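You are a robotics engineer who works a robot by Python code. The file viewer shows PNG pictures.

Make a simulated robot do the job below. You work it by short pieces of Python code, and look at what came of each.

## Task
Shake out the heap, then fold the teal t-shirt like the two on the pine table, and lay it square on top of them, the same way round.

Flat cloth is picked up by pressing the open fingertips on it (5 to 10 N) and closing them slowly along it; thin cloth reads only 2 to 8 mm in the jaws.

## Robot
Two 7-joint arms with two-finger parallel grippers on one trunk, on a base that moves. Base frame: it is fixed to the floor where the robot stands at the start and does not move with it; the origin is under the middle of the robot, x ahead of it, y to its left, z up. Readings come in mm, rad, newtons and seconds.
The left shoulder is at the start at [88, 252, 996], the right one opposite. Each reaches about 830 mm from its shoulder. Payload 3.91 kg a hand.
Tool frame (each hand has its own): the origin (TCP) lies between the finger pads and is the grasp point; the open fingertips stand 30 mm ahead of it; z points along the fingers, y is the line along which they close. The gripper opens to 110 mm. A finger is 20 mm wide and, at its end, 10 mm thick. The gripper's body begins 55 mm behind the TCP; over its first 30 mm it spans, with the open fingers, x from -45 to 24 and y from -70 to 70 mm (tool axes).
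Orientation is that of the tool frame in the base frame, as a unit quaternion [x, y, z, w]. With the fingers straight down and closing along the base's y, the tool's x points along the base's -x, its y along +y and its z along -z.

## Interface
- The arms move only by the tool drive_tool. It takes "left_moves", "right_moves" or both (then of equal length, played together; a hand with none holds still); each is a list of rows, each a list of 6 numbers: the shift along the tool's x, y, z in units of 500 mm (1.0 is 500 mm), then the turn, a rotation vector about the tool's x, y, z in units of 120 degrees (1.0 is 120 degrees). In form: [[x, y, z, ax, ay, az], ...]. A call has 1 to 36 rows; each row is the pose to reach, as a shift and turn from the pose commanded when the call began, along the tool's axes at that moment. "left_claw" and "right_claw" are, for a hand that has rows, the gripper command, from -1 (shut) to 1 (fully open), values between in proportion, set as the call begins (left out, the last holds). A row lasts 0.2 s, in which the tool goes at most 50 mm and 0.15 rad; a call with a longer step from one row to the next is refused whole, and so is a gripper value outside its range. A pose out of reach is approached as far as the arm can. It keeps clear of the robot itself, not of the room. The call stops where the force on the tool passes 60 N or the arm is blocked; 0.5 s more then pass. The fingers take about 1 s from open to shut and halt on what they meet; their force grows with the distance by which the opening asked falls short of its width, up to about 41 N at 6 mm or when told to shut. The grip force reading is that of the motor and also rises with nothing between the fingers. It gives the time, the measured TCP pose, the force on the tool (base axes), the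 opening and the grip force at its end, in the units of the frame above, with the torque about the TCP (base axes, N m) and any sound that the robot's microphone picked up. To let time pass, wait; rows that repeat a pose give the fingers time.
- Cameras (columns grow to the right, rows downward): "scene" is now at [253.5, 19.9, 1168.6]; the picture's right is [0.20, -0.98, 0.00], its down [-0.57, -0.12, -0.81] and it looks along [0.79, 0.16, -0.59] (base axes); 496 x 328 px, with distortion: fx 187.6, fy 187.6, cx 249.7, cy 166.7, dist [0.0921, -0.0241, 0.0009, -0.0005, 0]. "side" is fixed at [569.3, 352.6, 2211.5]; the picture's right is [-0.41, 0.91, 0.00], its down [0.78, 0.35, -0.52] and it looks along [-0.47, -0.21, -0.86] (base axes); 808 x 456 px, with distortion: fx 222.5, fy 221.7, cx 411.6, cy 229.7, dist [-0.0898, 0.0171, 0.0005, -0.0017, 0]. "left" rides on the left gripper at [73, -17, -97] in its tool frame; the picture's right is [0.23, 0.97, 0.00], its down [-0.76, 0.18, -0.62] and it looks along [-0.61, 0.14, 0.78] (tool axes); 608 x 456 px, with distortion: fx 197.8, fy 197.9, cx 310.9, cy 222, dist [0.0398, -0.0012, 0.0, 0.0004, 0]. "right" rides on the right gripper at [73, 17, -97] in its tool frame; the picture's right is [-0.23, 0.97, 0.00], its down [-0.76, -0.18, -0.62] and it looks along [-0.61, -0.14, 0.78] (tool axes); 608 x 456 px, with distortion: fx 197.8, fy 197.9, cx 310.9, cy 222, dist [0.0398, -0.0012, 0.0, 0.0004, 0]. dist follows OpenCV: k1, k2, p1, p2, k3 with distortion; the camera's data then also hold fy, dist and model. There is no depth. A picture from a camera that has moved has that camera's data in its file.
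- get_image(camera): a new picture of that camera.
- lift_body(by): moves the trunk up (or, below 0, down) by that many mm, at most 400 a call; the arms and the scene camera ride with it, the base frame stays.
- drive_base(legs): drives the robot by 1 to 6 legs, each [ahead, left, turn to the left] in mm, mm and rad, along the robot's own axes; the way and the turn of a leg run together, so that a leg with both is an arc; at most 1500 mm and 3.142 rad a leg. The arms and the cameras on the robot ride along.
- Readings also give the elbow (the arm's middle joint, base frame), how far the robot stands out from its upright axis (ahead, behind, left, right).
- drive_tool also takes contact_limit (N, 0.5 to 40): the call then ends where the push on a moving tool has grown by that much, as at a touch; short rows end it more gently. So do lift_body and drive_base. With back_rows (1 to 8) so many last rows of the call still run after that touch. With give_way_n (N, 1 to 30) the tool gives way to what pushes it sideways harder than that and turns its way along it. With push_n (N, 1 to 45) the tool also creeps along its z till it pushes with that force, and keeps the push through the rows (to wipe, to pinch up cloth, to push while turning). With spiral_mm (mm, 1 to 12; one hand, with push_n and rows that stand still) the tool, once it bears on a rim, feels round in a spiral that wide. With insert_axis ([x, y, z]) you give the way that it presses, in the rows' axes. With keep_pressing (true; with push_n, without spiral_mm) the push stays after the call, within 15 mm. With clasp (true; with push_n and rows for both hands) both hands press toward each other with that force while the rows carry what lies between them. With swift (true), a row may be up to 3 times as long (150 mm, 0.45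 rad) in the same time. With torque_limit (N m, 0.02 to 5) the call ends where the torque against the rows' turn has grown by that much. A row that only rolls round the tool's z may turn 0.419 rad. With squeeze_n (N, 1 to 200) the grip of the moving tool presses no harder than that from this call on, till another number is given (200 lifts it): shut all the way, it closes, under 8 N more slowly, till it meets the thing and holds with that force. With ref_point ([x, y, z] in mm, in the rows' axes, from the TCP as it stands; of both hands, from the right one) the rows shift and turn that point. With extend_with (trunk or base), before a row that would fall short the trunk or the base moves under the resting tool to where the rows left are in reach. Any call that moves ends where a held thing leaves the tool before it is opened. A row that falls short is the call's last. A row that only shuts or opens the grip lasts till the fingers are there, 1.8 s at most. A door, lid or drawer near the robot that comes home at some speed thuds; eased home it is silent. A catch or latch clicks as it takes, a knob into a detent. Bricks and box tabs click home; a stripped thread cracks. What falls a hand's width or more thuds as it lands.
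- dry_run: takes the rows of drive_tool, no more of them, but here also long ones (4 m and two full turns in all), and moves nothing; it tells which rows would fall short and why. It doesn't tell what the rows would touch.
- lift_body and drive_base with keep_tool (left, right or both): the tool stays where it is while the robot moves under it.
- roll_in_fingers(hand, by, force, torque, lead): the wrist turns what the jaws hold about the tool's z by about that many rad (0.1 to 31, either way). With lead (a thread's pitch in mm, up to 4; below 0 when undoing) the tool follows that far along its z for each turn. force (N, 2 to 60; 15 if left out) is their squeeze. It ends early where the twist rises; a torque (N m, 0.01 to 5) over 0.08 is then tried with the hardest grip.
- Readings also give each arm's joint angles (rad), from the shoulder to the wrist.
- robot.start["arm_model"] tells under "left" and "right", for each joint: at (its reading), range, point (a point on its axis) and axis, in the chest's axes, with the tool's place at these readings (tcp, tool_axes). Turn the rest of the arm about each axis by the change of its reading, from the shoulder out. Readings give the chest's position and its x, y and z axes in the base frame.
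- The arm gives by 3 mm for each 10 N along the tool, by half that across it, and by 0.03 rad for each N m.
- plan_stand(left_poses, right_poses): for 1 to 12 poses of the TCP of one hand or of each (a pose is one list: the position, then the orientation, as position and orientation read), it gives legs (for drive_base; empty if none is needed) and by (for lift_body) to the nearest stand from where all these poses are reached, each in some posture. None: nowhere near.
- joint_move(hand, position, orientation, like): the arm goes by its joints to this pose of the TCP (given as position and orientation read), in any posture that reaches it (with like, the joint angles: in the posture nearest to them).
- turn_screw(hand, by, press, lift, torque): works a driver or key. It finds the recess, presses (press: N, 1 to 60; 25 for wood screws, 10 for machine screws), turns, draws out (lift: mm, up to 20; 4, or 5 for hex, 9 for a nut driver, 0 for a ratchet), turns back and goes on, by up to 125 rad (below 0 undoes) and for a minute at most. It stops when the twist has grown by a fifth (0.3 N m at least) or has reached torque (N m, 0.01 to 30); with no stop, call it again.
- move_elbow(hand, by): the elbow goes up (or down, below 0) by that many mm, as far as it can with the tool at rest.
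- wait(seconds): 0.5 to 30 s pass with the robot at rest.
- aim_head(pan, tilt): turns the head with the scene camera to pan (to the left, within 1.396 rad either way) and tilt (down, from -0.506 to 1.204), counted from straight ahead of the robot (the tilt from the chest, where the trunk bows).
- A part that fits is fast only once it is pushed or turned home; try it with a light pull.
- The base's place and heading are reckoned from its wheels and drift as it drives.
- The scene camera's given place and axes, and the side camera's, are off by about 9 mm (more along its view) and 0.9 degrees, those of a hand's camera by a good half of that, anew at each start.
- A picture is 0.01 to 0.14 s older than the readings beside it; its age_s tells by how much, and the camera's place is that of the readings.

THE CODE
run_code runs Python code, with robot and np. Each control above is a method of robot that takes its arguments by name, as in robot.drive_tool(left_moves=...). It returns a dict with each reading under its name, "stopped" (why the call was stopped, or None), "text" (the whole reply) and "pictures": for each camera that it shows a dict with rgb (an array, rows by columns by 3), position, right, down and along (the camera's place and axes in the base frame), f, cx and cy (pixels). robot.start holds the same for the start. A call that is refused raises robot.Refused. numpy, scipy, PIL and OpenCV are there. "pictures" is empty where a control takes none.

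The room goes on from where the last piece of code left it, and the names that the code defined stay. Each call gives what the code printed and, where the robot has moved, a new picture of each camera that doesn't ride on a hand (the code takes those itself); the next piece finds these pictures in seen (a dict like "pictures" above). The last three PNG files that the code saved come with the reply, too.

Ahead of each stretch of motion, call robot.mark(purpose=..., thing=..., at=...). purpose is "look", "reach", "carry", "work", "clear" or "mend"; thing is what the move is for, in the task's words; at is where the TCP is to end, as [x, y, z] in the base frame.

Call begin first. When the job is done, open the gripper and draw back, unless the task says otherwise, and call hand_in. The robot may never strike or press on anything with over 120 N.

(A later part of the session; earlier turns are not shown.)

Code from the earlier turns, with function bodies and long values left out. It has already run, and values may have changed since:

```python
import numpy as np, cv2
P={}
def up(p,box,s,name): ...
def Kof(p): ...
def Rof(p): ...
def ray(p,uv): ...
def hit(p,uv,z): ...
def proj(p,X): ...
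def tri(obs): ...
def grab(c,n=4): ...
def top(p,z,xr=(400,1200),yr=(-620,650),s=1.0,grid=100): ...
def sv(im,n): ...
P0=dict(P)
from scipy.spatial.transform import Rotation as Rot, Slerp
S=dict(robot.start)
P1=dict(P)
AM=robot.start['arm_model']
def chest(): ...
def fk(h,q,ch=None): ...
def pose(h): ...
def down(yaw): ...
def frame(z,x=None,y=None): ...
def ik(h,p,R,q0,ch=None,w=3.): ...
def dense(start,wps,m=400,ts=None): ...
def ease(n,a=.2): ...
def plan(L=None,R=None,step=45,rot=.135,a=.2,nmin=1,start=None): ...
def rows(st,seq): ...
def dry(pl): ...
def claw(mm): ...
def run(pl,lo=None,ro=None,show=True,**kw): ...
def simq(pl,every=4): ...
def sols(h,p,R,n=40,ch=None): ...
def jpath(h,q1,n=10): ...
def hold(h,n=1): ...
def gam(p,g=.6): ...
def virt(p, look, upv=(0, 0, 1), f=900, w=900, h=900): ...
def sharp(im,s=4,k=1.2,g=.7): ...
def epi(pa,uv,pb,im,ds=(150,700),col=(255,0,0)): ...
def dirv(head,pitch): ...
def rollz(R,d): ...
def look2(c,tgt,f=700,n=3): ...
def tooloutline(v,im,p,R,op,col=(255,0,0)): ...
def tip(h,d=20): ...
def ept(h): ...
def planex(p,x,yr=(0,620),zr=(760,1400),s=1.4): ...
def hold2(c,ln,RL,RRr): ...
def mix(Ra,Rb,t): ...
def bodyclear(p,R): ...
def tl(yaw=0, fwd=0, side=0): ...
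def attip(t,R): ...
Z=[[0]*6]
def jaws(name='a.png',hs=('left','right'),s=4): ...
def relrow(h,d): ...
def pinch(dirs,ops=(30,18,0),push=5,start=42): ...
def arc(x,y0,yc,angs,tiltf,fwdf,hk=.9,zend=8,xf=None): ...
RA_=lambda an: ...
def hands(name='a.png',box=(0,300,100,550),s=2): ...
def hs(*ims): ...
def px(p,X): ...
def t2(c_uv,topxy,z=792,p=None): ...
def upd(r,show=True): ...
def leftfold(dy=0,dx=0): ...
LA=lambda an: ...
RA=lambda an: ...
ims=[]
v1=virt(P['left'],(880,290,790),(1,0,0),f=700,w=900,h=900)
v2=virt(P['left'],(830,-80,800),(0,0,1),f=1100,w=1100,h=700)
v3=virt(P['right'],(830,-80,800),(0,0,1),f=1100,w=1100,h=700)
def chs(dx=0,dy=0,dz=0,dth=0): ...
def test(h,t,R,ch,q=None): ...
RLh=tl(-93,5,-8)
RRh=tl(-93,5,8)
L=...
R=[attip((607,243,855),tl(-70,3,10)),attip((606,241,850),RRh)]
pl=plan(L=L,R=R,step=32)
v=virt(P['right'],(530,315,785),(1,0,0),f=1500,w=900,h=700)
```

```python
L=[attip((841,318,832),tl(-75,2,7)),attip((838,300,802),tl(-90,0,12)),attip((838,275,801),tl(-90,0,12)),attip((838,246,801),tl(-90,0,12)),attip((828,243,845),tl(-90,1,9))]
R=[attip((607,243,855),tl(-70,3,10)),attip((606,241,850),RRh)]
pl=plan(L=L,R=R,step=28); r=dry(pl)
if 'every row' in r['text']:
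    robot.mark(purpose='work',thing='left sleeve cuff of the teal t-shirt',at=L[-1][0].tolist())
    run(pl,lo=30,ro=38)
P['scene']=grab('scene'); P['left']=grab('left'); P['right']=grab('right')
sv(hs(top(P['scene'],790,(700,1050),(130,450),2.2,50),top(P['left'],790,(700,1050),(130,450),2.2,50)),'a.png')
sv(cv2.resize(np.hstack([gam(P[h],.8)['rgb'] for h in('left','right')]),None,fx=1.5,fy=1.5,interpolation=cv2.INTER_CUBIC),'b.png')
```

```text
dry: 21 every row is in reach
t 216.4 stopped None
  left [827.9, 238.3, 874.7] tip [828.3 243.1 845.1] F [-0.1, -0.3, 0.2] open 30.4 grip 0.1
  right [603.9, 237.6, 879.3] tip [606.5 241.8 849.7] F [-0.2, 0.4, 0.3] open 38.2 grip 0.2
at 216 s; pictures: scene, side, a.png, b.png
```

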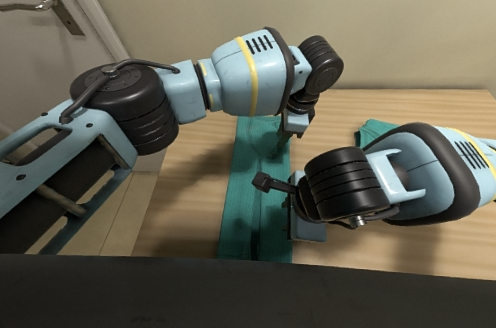

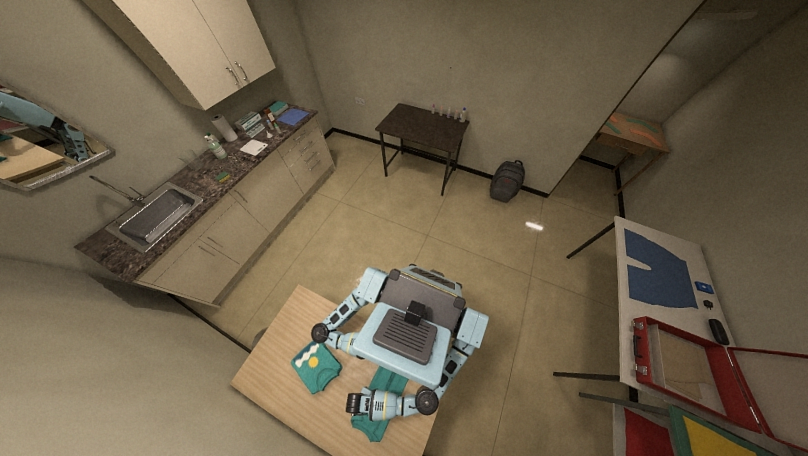

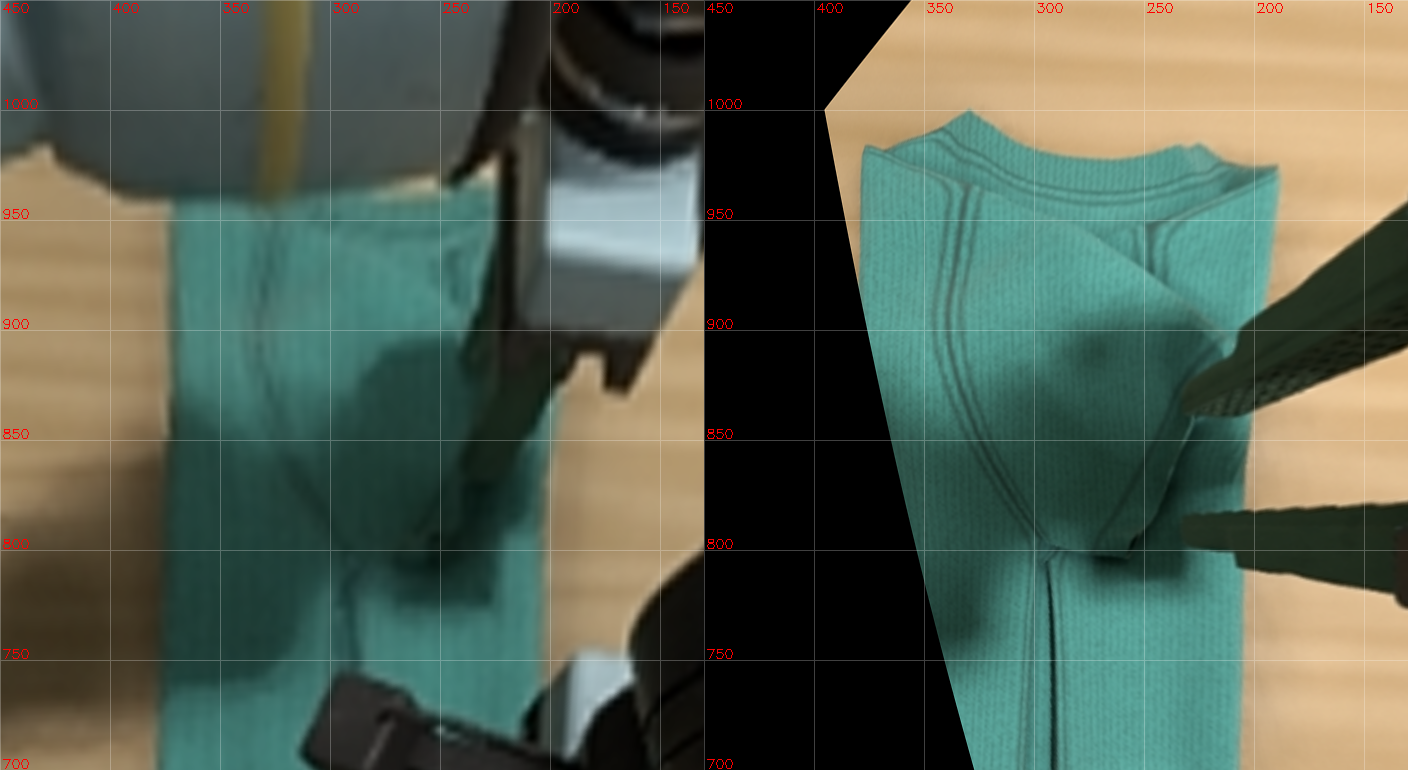

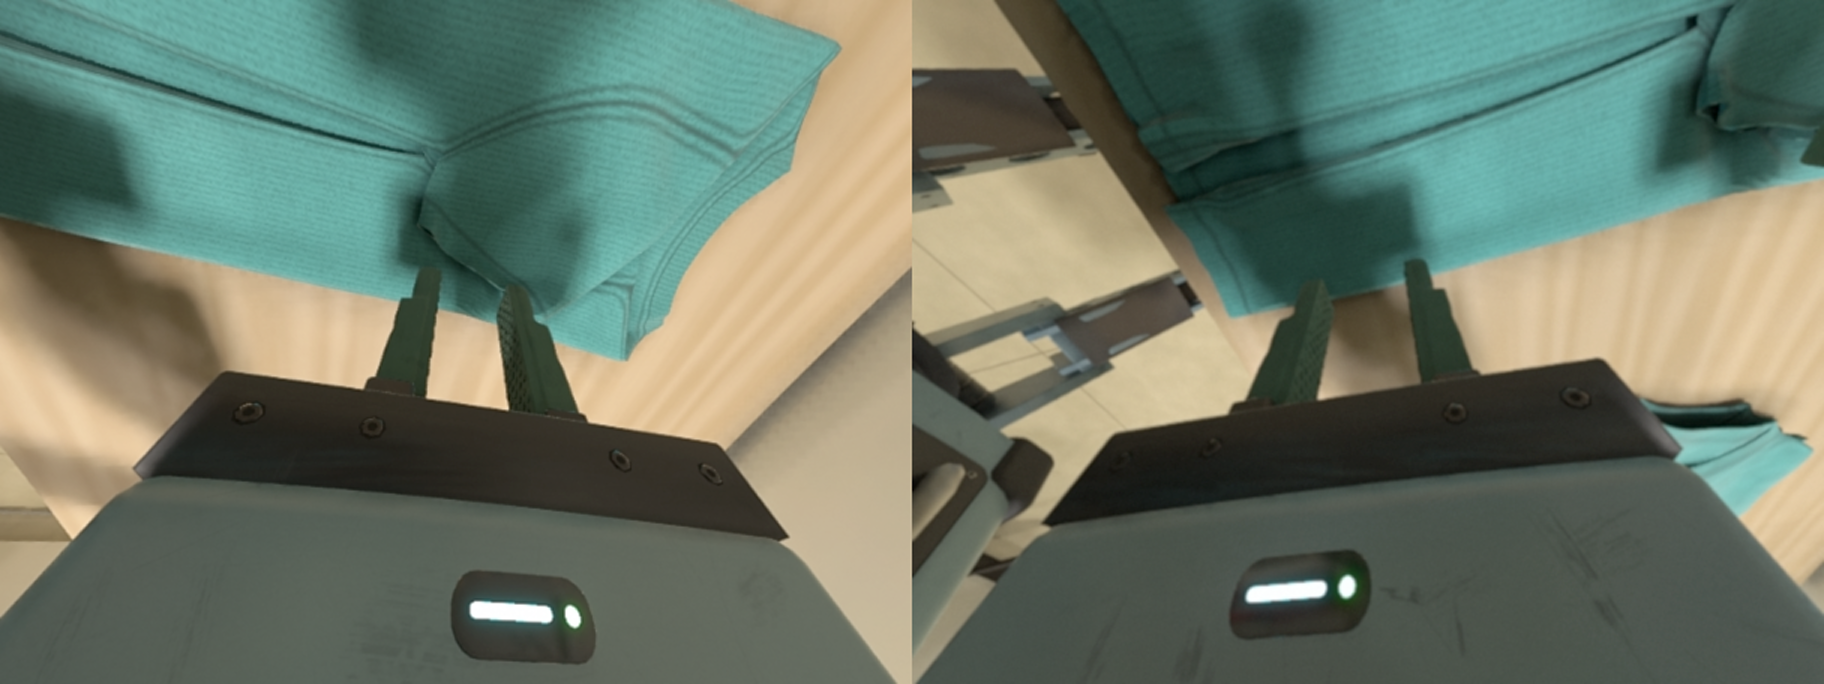

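```python
L=[attip((735,325,862),tl(-92,3,0)),attip((617,369,850),RLh)]
pl=plan(L=L,step=45); r=dry(pl)
if 'every row' in r['text']:
    robot.mark(purpose='reach',thing='hem corners of the teal t-shirt',at=[515,371,812])
    run(pl,lo=38,show=False)
    r=upd(robot.drive_base(legs=[[-95,0,0]])); print(S['robot x, y, heading'],S['chest position'])
P['scene']=grab('scene'); P['left']=grab('left'); P['right']=grab('right')
sv(hs(top(P['left'],783,(440,660),(170,450),3,50),top(P['right'],783,(440,660),(170,450),3,50)),'a.png')
sv(cv2.resize(np.hstack([gam(P[h],.7)['rgb'] for h in('left','right')]),None,fx=1.5,fy=1.5,interpolation=cv2.INTER_CUBIC),'b.png')
```

```text
dry: 8 every row is in reach
t 219.9 stopped None
  left [520.9, 372.8, 878.5] tip [523.5 368.5 848.9] F [-0.4, 0.0, -0.3] open 38.4 grip 0.0
  right [511.5, 237.8, 879.8] tip [514.1 242.  850.2] F [0.0, 0.1, 0.2] open 38.2 grip 0.2
[199.8, 302.8, -0.0] [249.5, 303.2, 1131.3]
at 220 s; pictures: scene, side, a.png, b.png
```

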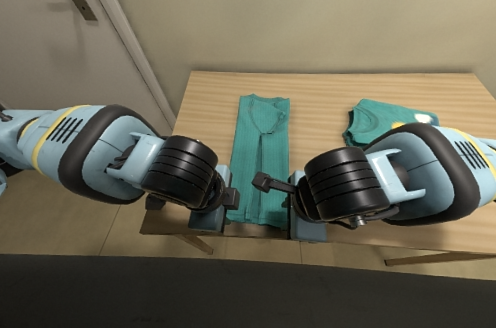

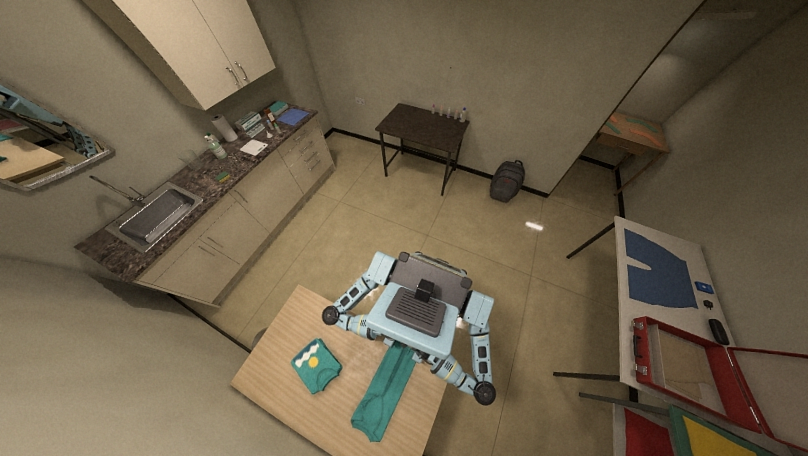

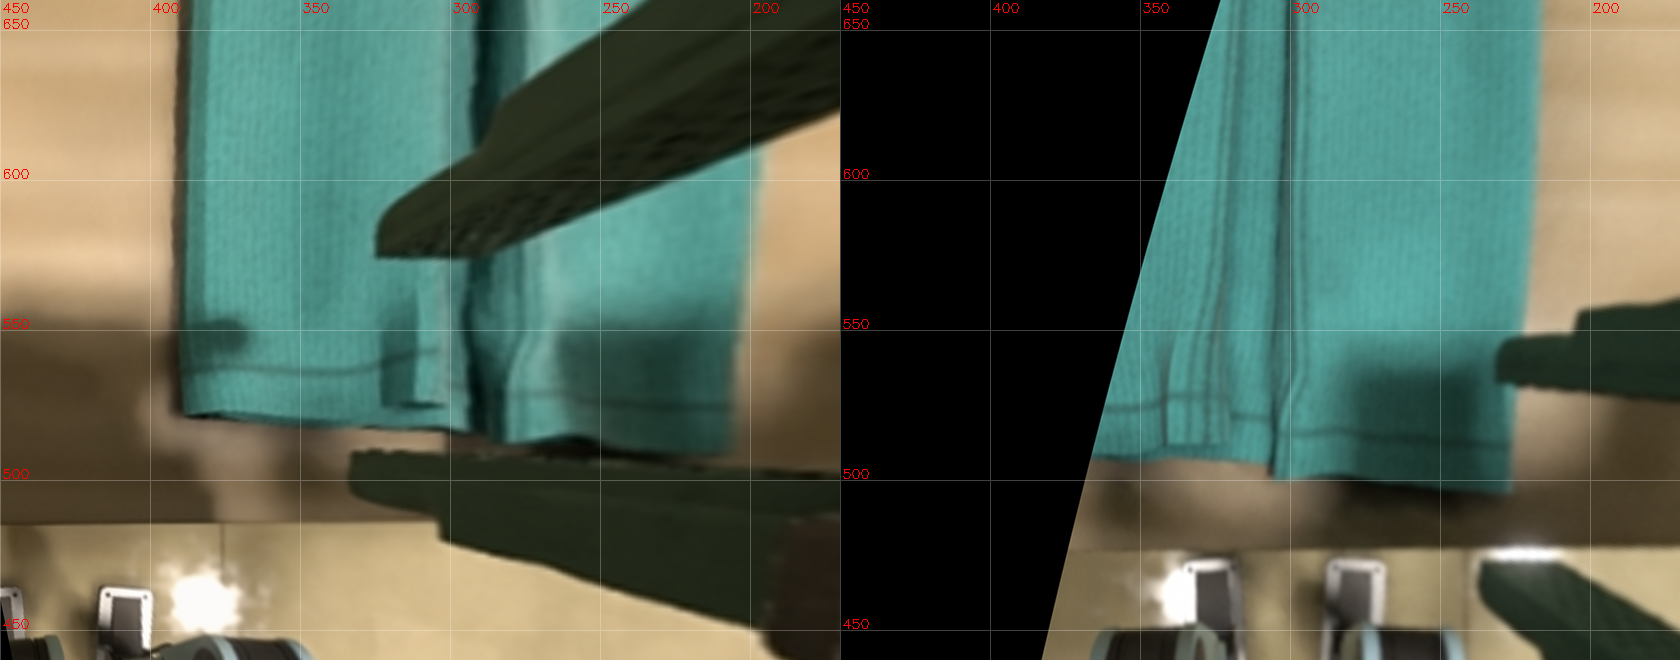

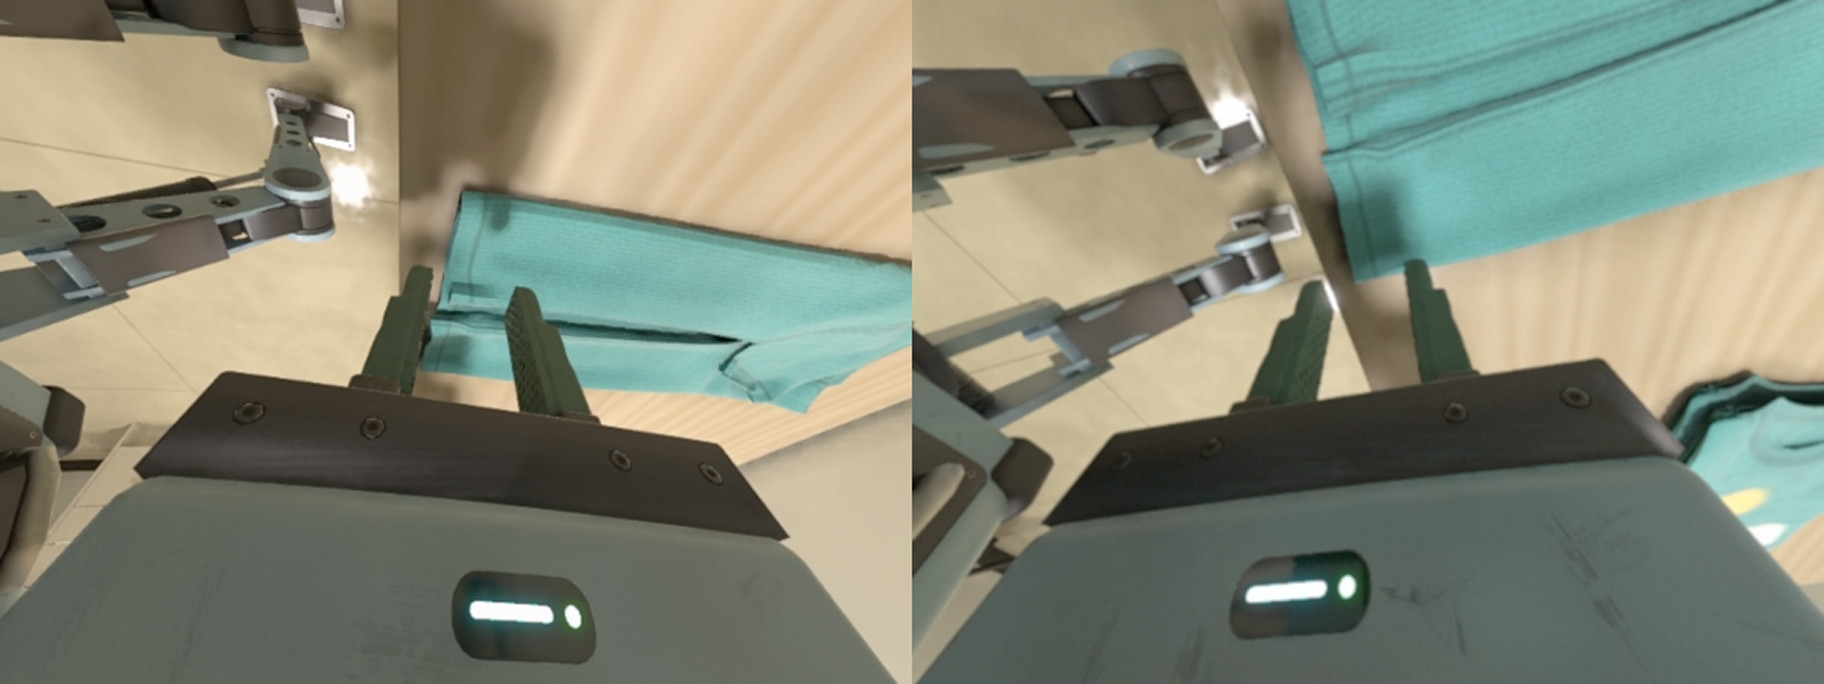

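```python
def ovf(h,p=None,s=5,box=(215,120,400,250)):
    p=p or P[h]; im=cv2.resize(gam(p,.6)['rgb'][box[1]:box[3],box[0]:box[2]],None,fx=s,fy=s,interpolation=cv2.INTER_CUBIC)
    c,R=pose(h); o=S[h+'_opening']/2
    for sg in(-1,1):
        pts=[[x,sg*y,30] for x,y in((10,o),(10,o+7),(-10,o+7),(-10,o))]
        uv=(proj(p,c+R.apply(pts))-box[:2]+.5)*s
        cv2.polylines(im,[uv.astype(np.int32)],True,(255,0,0),1)
    return im
sv(hs(ovf('left'),ovf('right')),'a.png')
P['side']=grab('side',8); P2=dict(P)
sv(hs(sharp(top(P['side'],788,(450,1050),(130,450),1.6,50),5,.8,.9),sharp(top(P['side'],812,(450,1050),(-320,100),1.6,50),5,.8,.9)),'b.png')
sv(hs(top(P['scene'],788,(450,1050),(130,450),1.6,50),top(P['scene'],812,(450,1050),(-320,100),1.6,50)),'c.png')
```

```text
at 220 s; pictures: a.png, b.png, c.png
```

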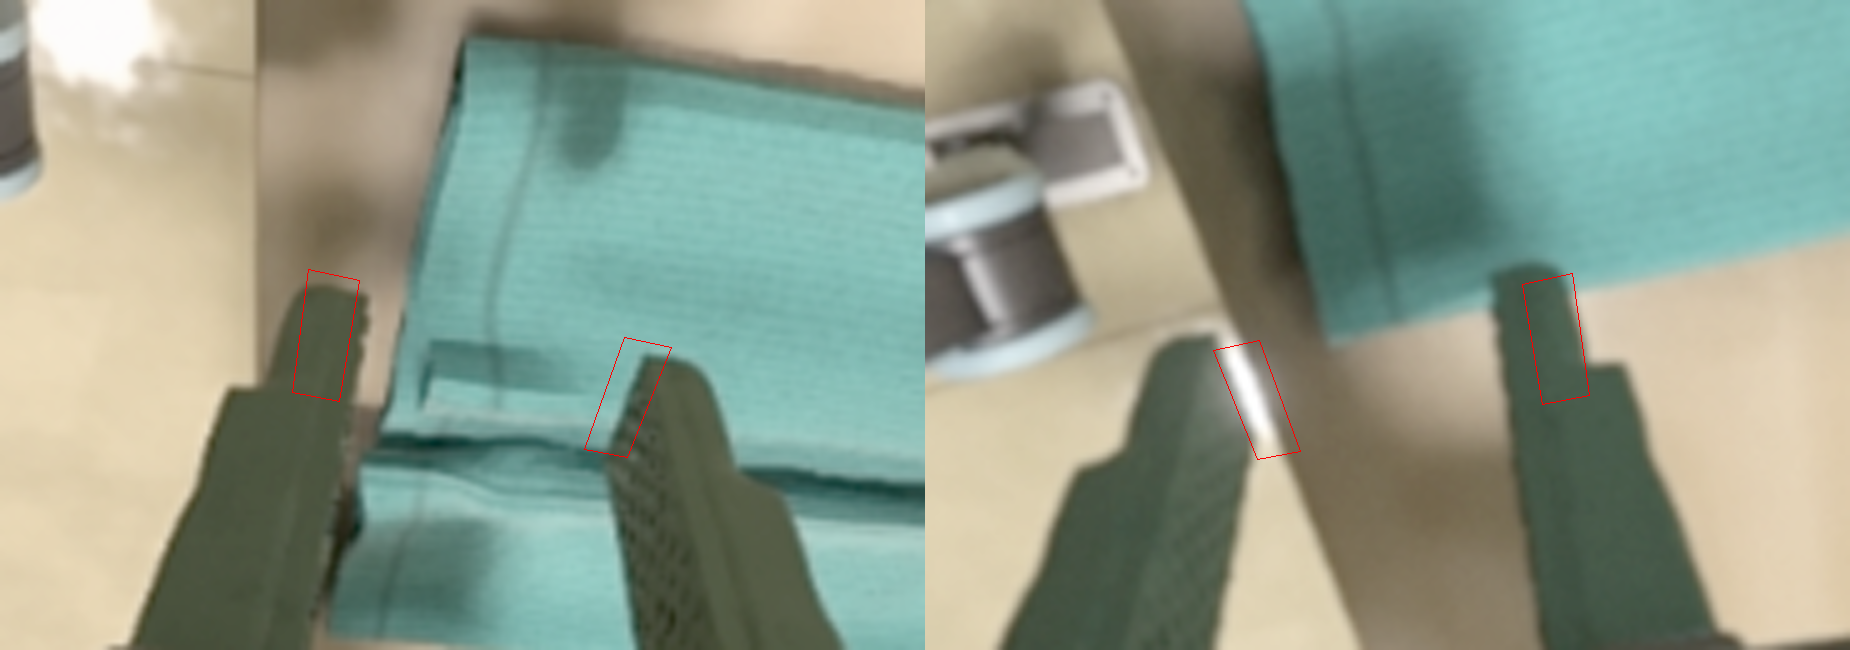

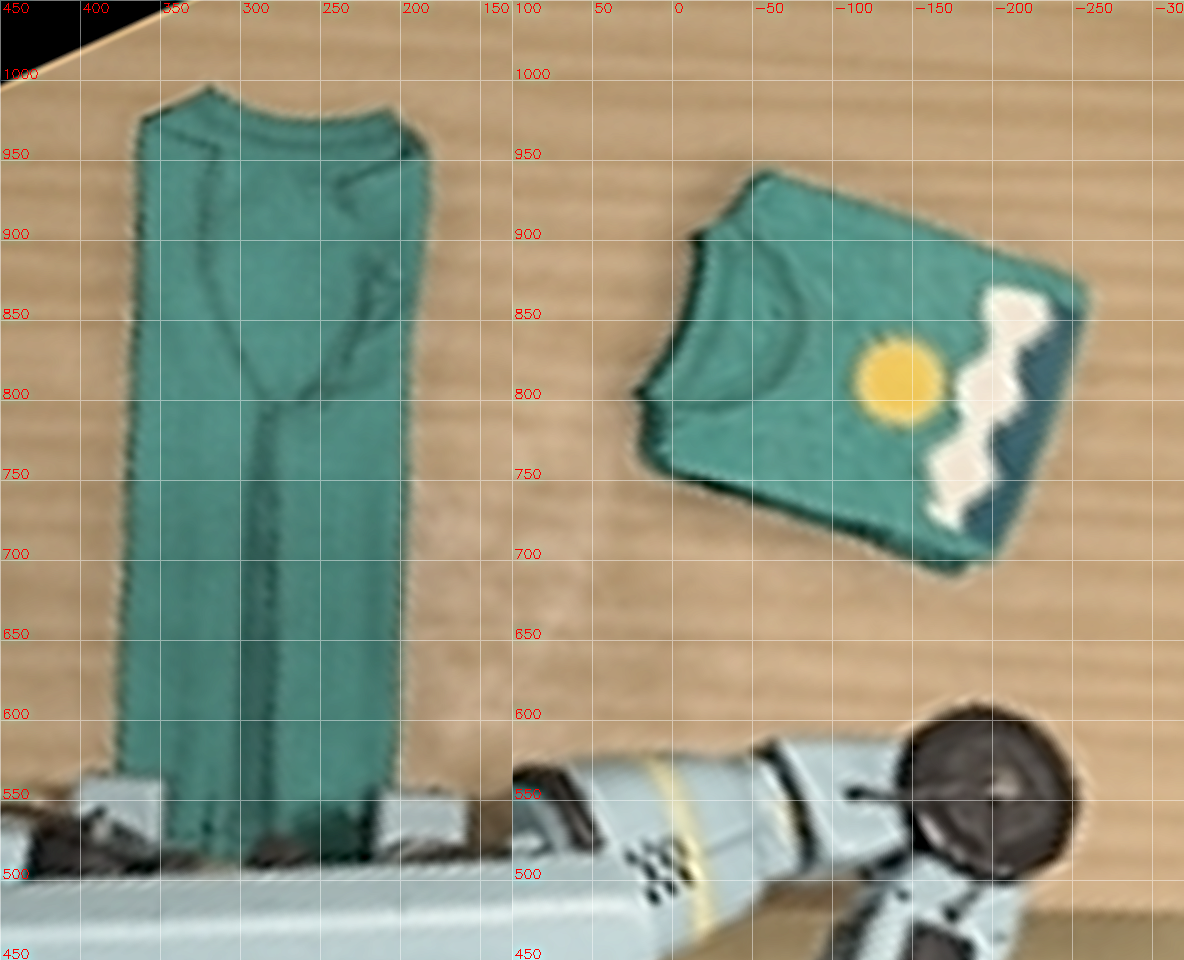

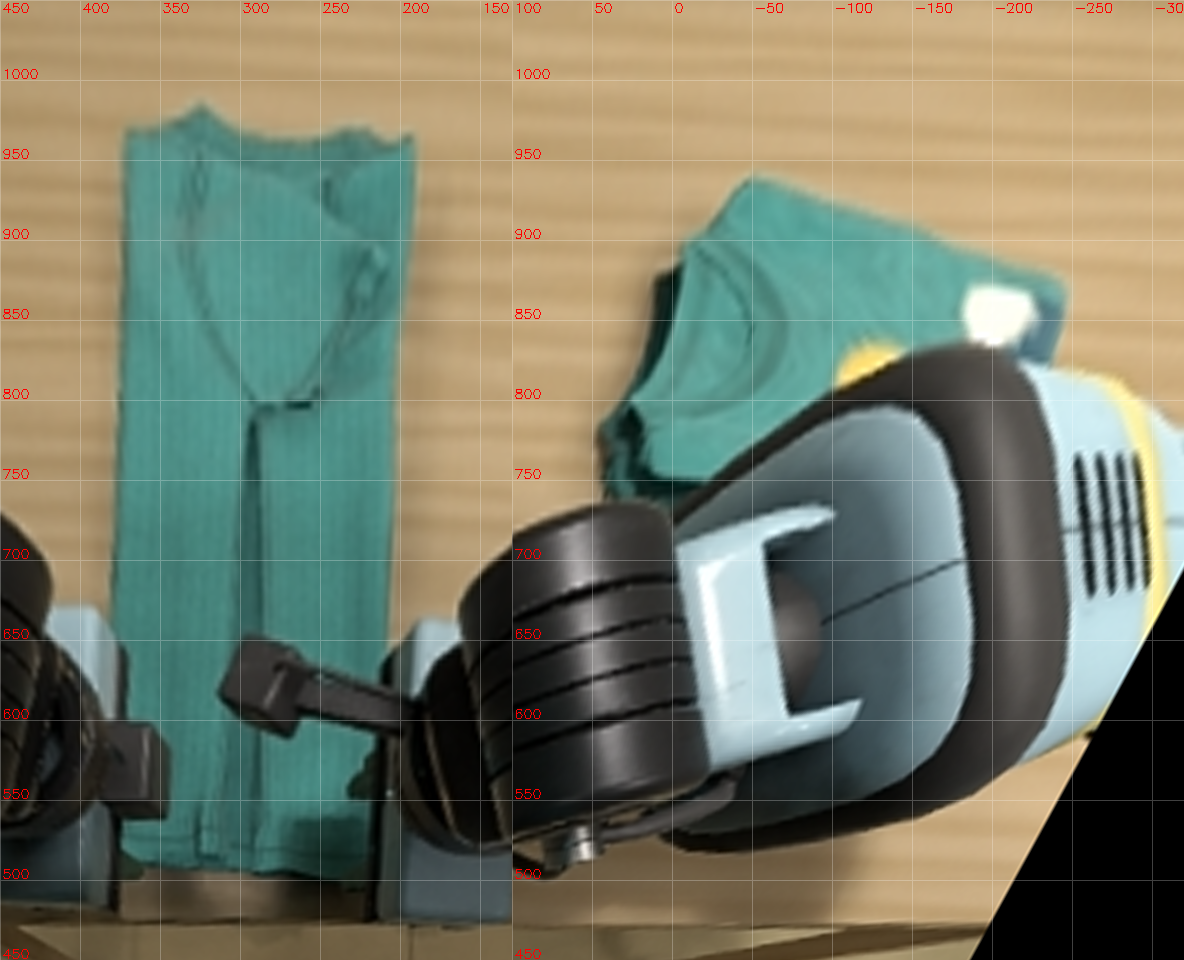

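```python
L=[attip((523.5,368,791),RLh)]; R=[attip((511,247,790),RRh)]
pl=plan(L=L,R=R,step=25); r=dry(pl)
if 'every row' in r['text']:
    robot.mark(purpose='reach',thing='hem corners of the teal t-shirt',at=attip((523.5,368,783),RLh)[0].tolist())
    run(pl)
    r=upd(robot.drive_tool(left_moves=Z*7,right_moves=Z*7,push_n=6))
jaws('a.png')
```

```text
dry: 4 every row is in reach
t 221.7 stopped None
  left [521.2, 372.2, 820.7] tip [523.8 368.1 791.1] F [-0.3, -0.2, -0.1] open 38.4 grip 0.0
  right [509.4, 243.5, 819.2] tip [512.  247.7 789.6] F [-0.4, 0.2, 0.3] open 38.2 grip 0.0
t 223.3 stopped None
  left [521.4, 371.2, 814.1] tip [523.9 367.2 784.5] F [0.7, 0.9, 6.7] open 38.3 grip 0.0
  right [510.4, 244.0, 812.1] tip [513.  248.2 782.5] F [-0.2, -0.2, 6.2] open 38.2 grip 0.1
at 223 s; pictures: scene, side, a.png
```

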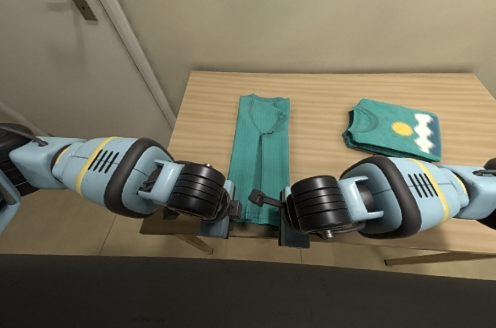

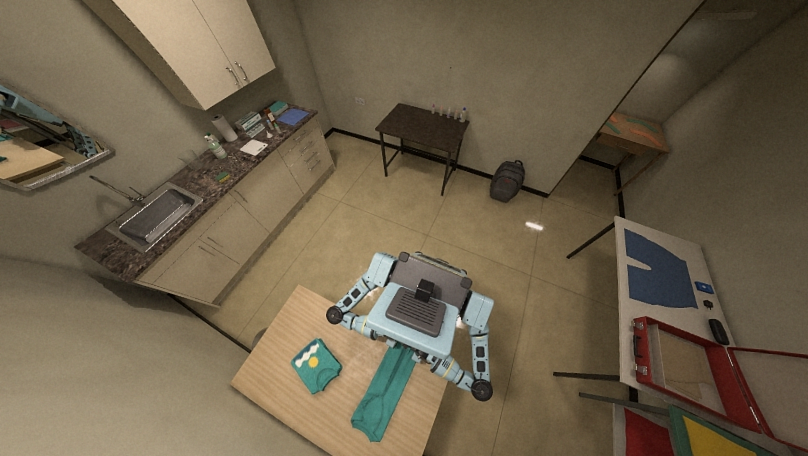

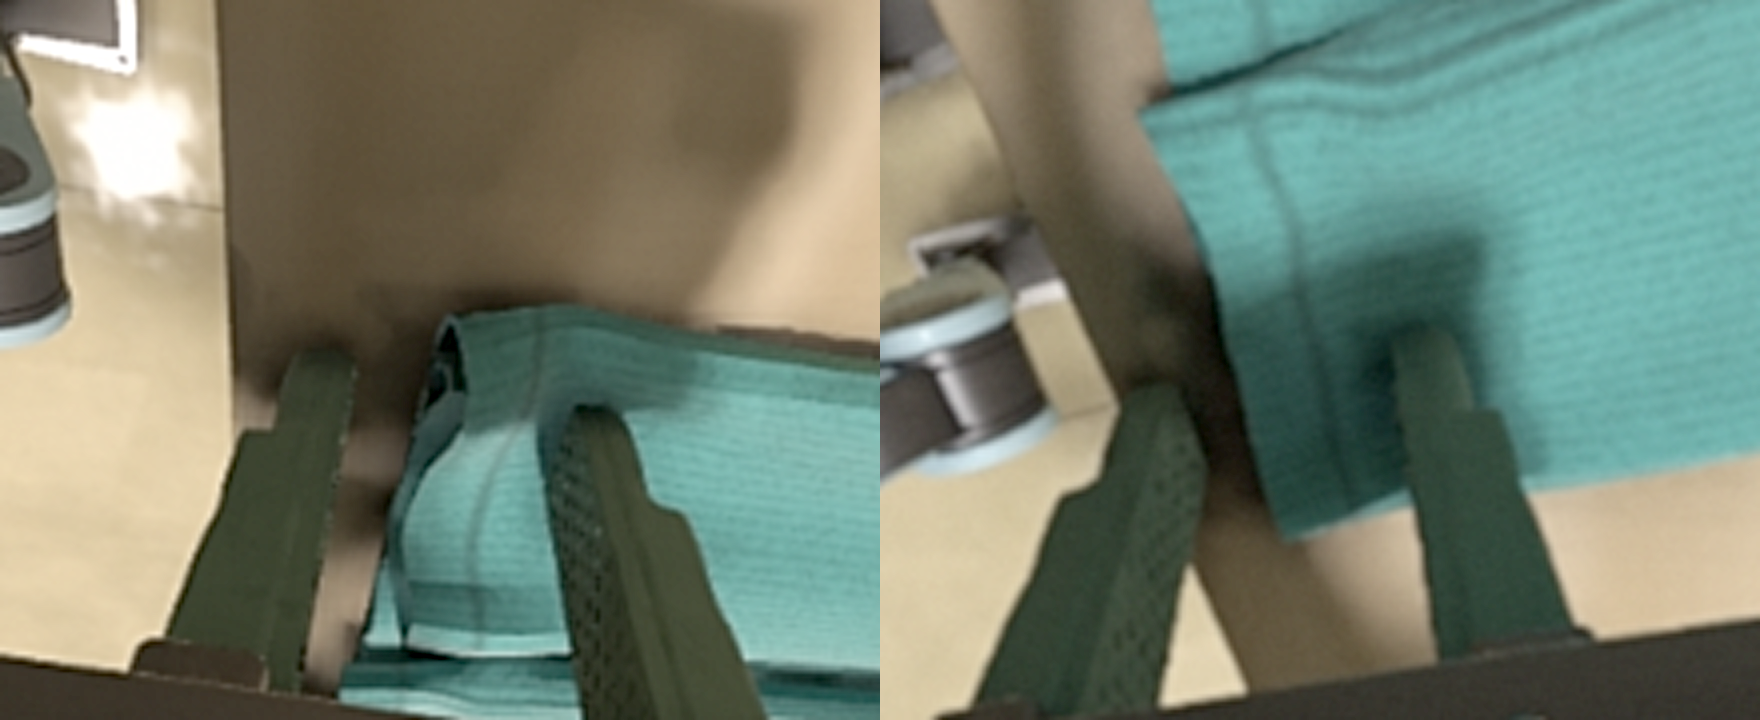

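```python
P2['scene']=grab('scene',6)
robot.mark(purpose='work',thing='hem corners of the teal t-shirt',at=(pose('left')[0]+[16,-1,0]).tolist())
d=(.998,-.052,0)
pinch({'left':d,'right':d},ops=(28,17,0),start=38)
jaws('a.png')
sv(cv2.resize(np.hstack([gam(P[h],.7)['rgb'] for h in('left','right')]),None,fx=1.5,fy=1.5,interpolation=cv2.INTER_CUBIC),'b.png')
```

```text
t 226.5 stopped None
  left [538.1, 369.9, 814.8] tip [540.8 365.6 785.2] F [-1.9, 0.5, 7.5] open 3.4 grip 41.3
  right [526.2, 243.5, 812.9] tip [528.9 247.7 783.3] F [-1.6, 0.6, 5.8] open 6.0 grip 5.7
at 227 s; pictures: scene, side, a.png, b.png
```

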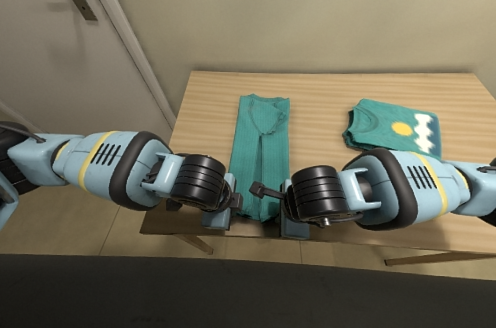

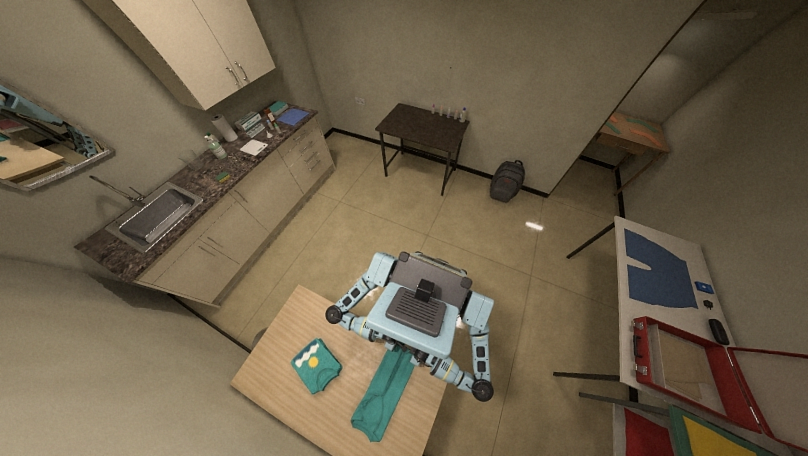

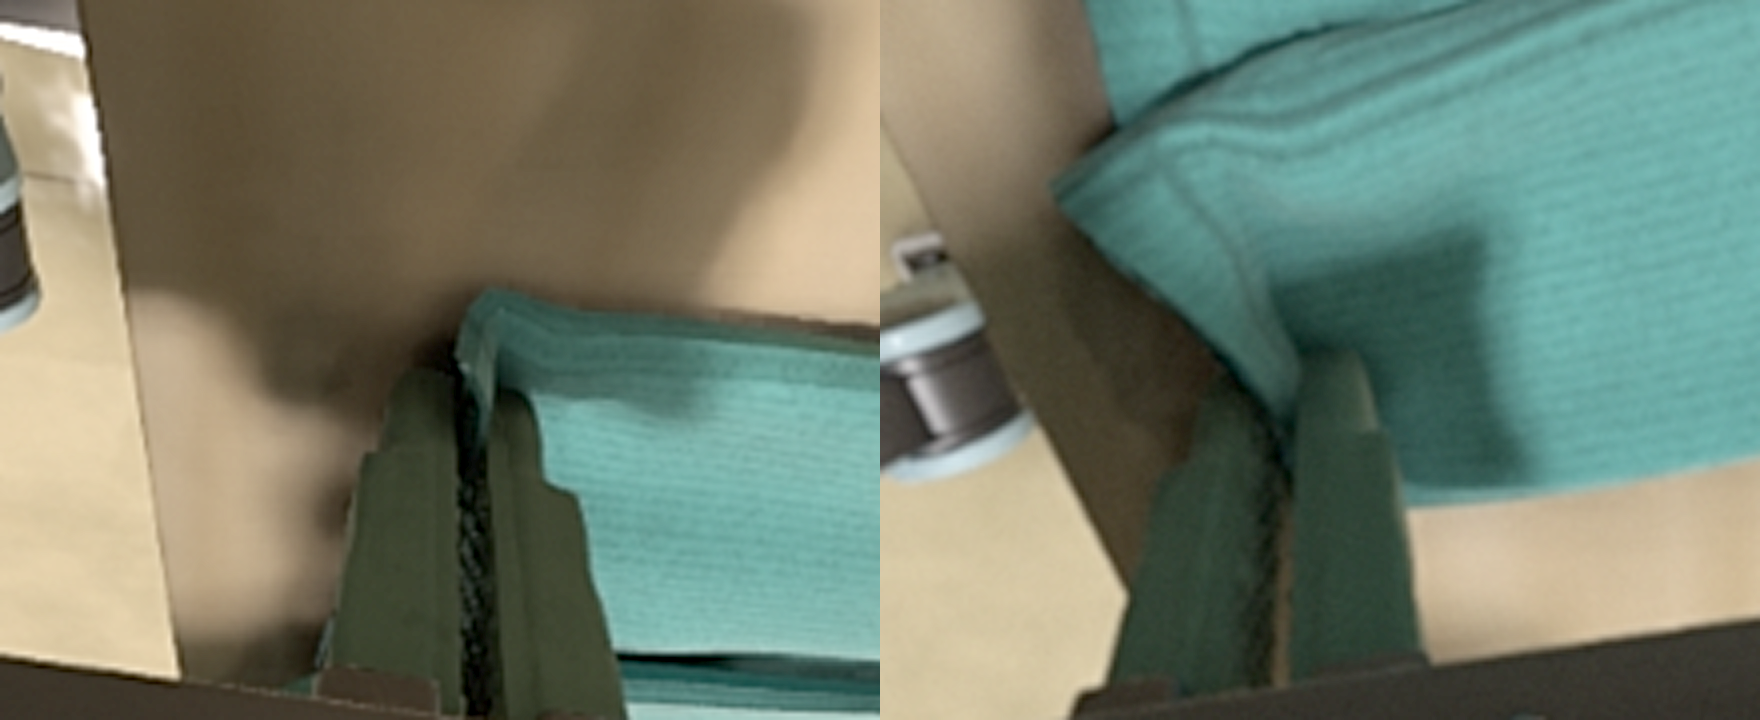

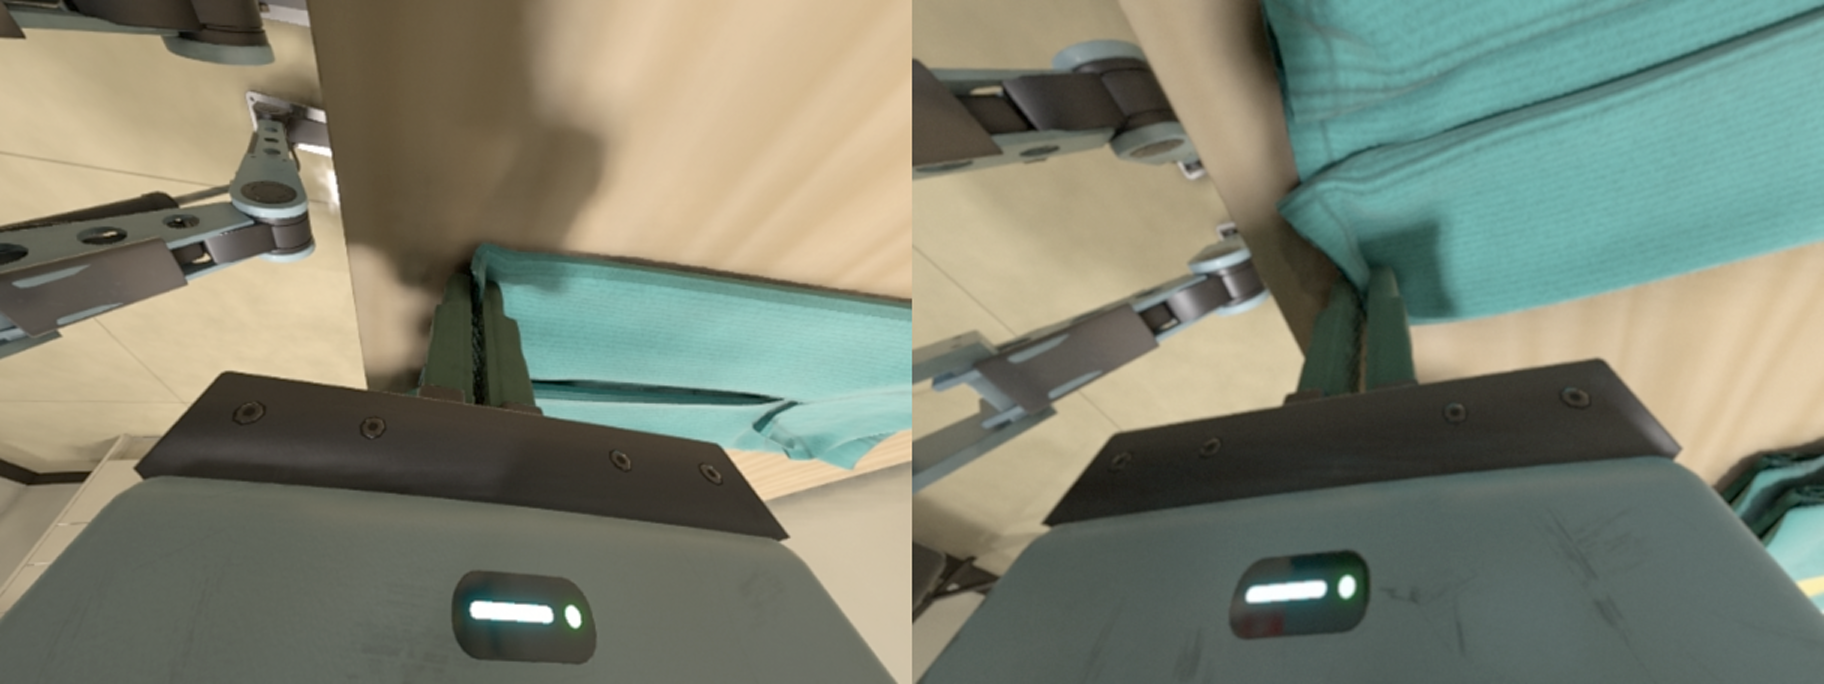

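```python
tL=tip('left',30); tR=tip('right',30)
L=[attip(tL+[1,0,60],tl(-93,5,-8))]; R=[attip(tR+[2,0,62],tl(-93,5,8))]
pl=plan(L=L,R=R,step=18); r=dry(pl)
if 'every row' in r['text']:
    robot.mark(purpose='work',thing='hem half of the teal t-shirt',at=L[-1][0].tolist())
    run(pl)
jaws('a.png'); P['scene']=grab('scene')
sv(cv2.resize(np.hstack([gam(P[h],.7)['rgb'] for h in('left','right')]),None,fx=1.5,fy=1.5,interpolation=cv2.INTER_CUBIC),'b.png')
up(gam(P['scene'],.7),(200,80,330,250),6,'c.png')
```

```text
dry: 5 every row is in reach
t 227.9 stopped None
  left [539.6, 370.3, 872.3] tip [542.1 366.2 842.7] F [0.1, 0.0, -0.5] open 3.4 grip 40.8
  right [528.4, 243.5, 873.4] tip [531.  247.7 843.8] F [0.1, 0.4, 0.0] open 3.3 grip 41.1
at 228 s; pictures: scene, side, a.png, b.png, c.png
```

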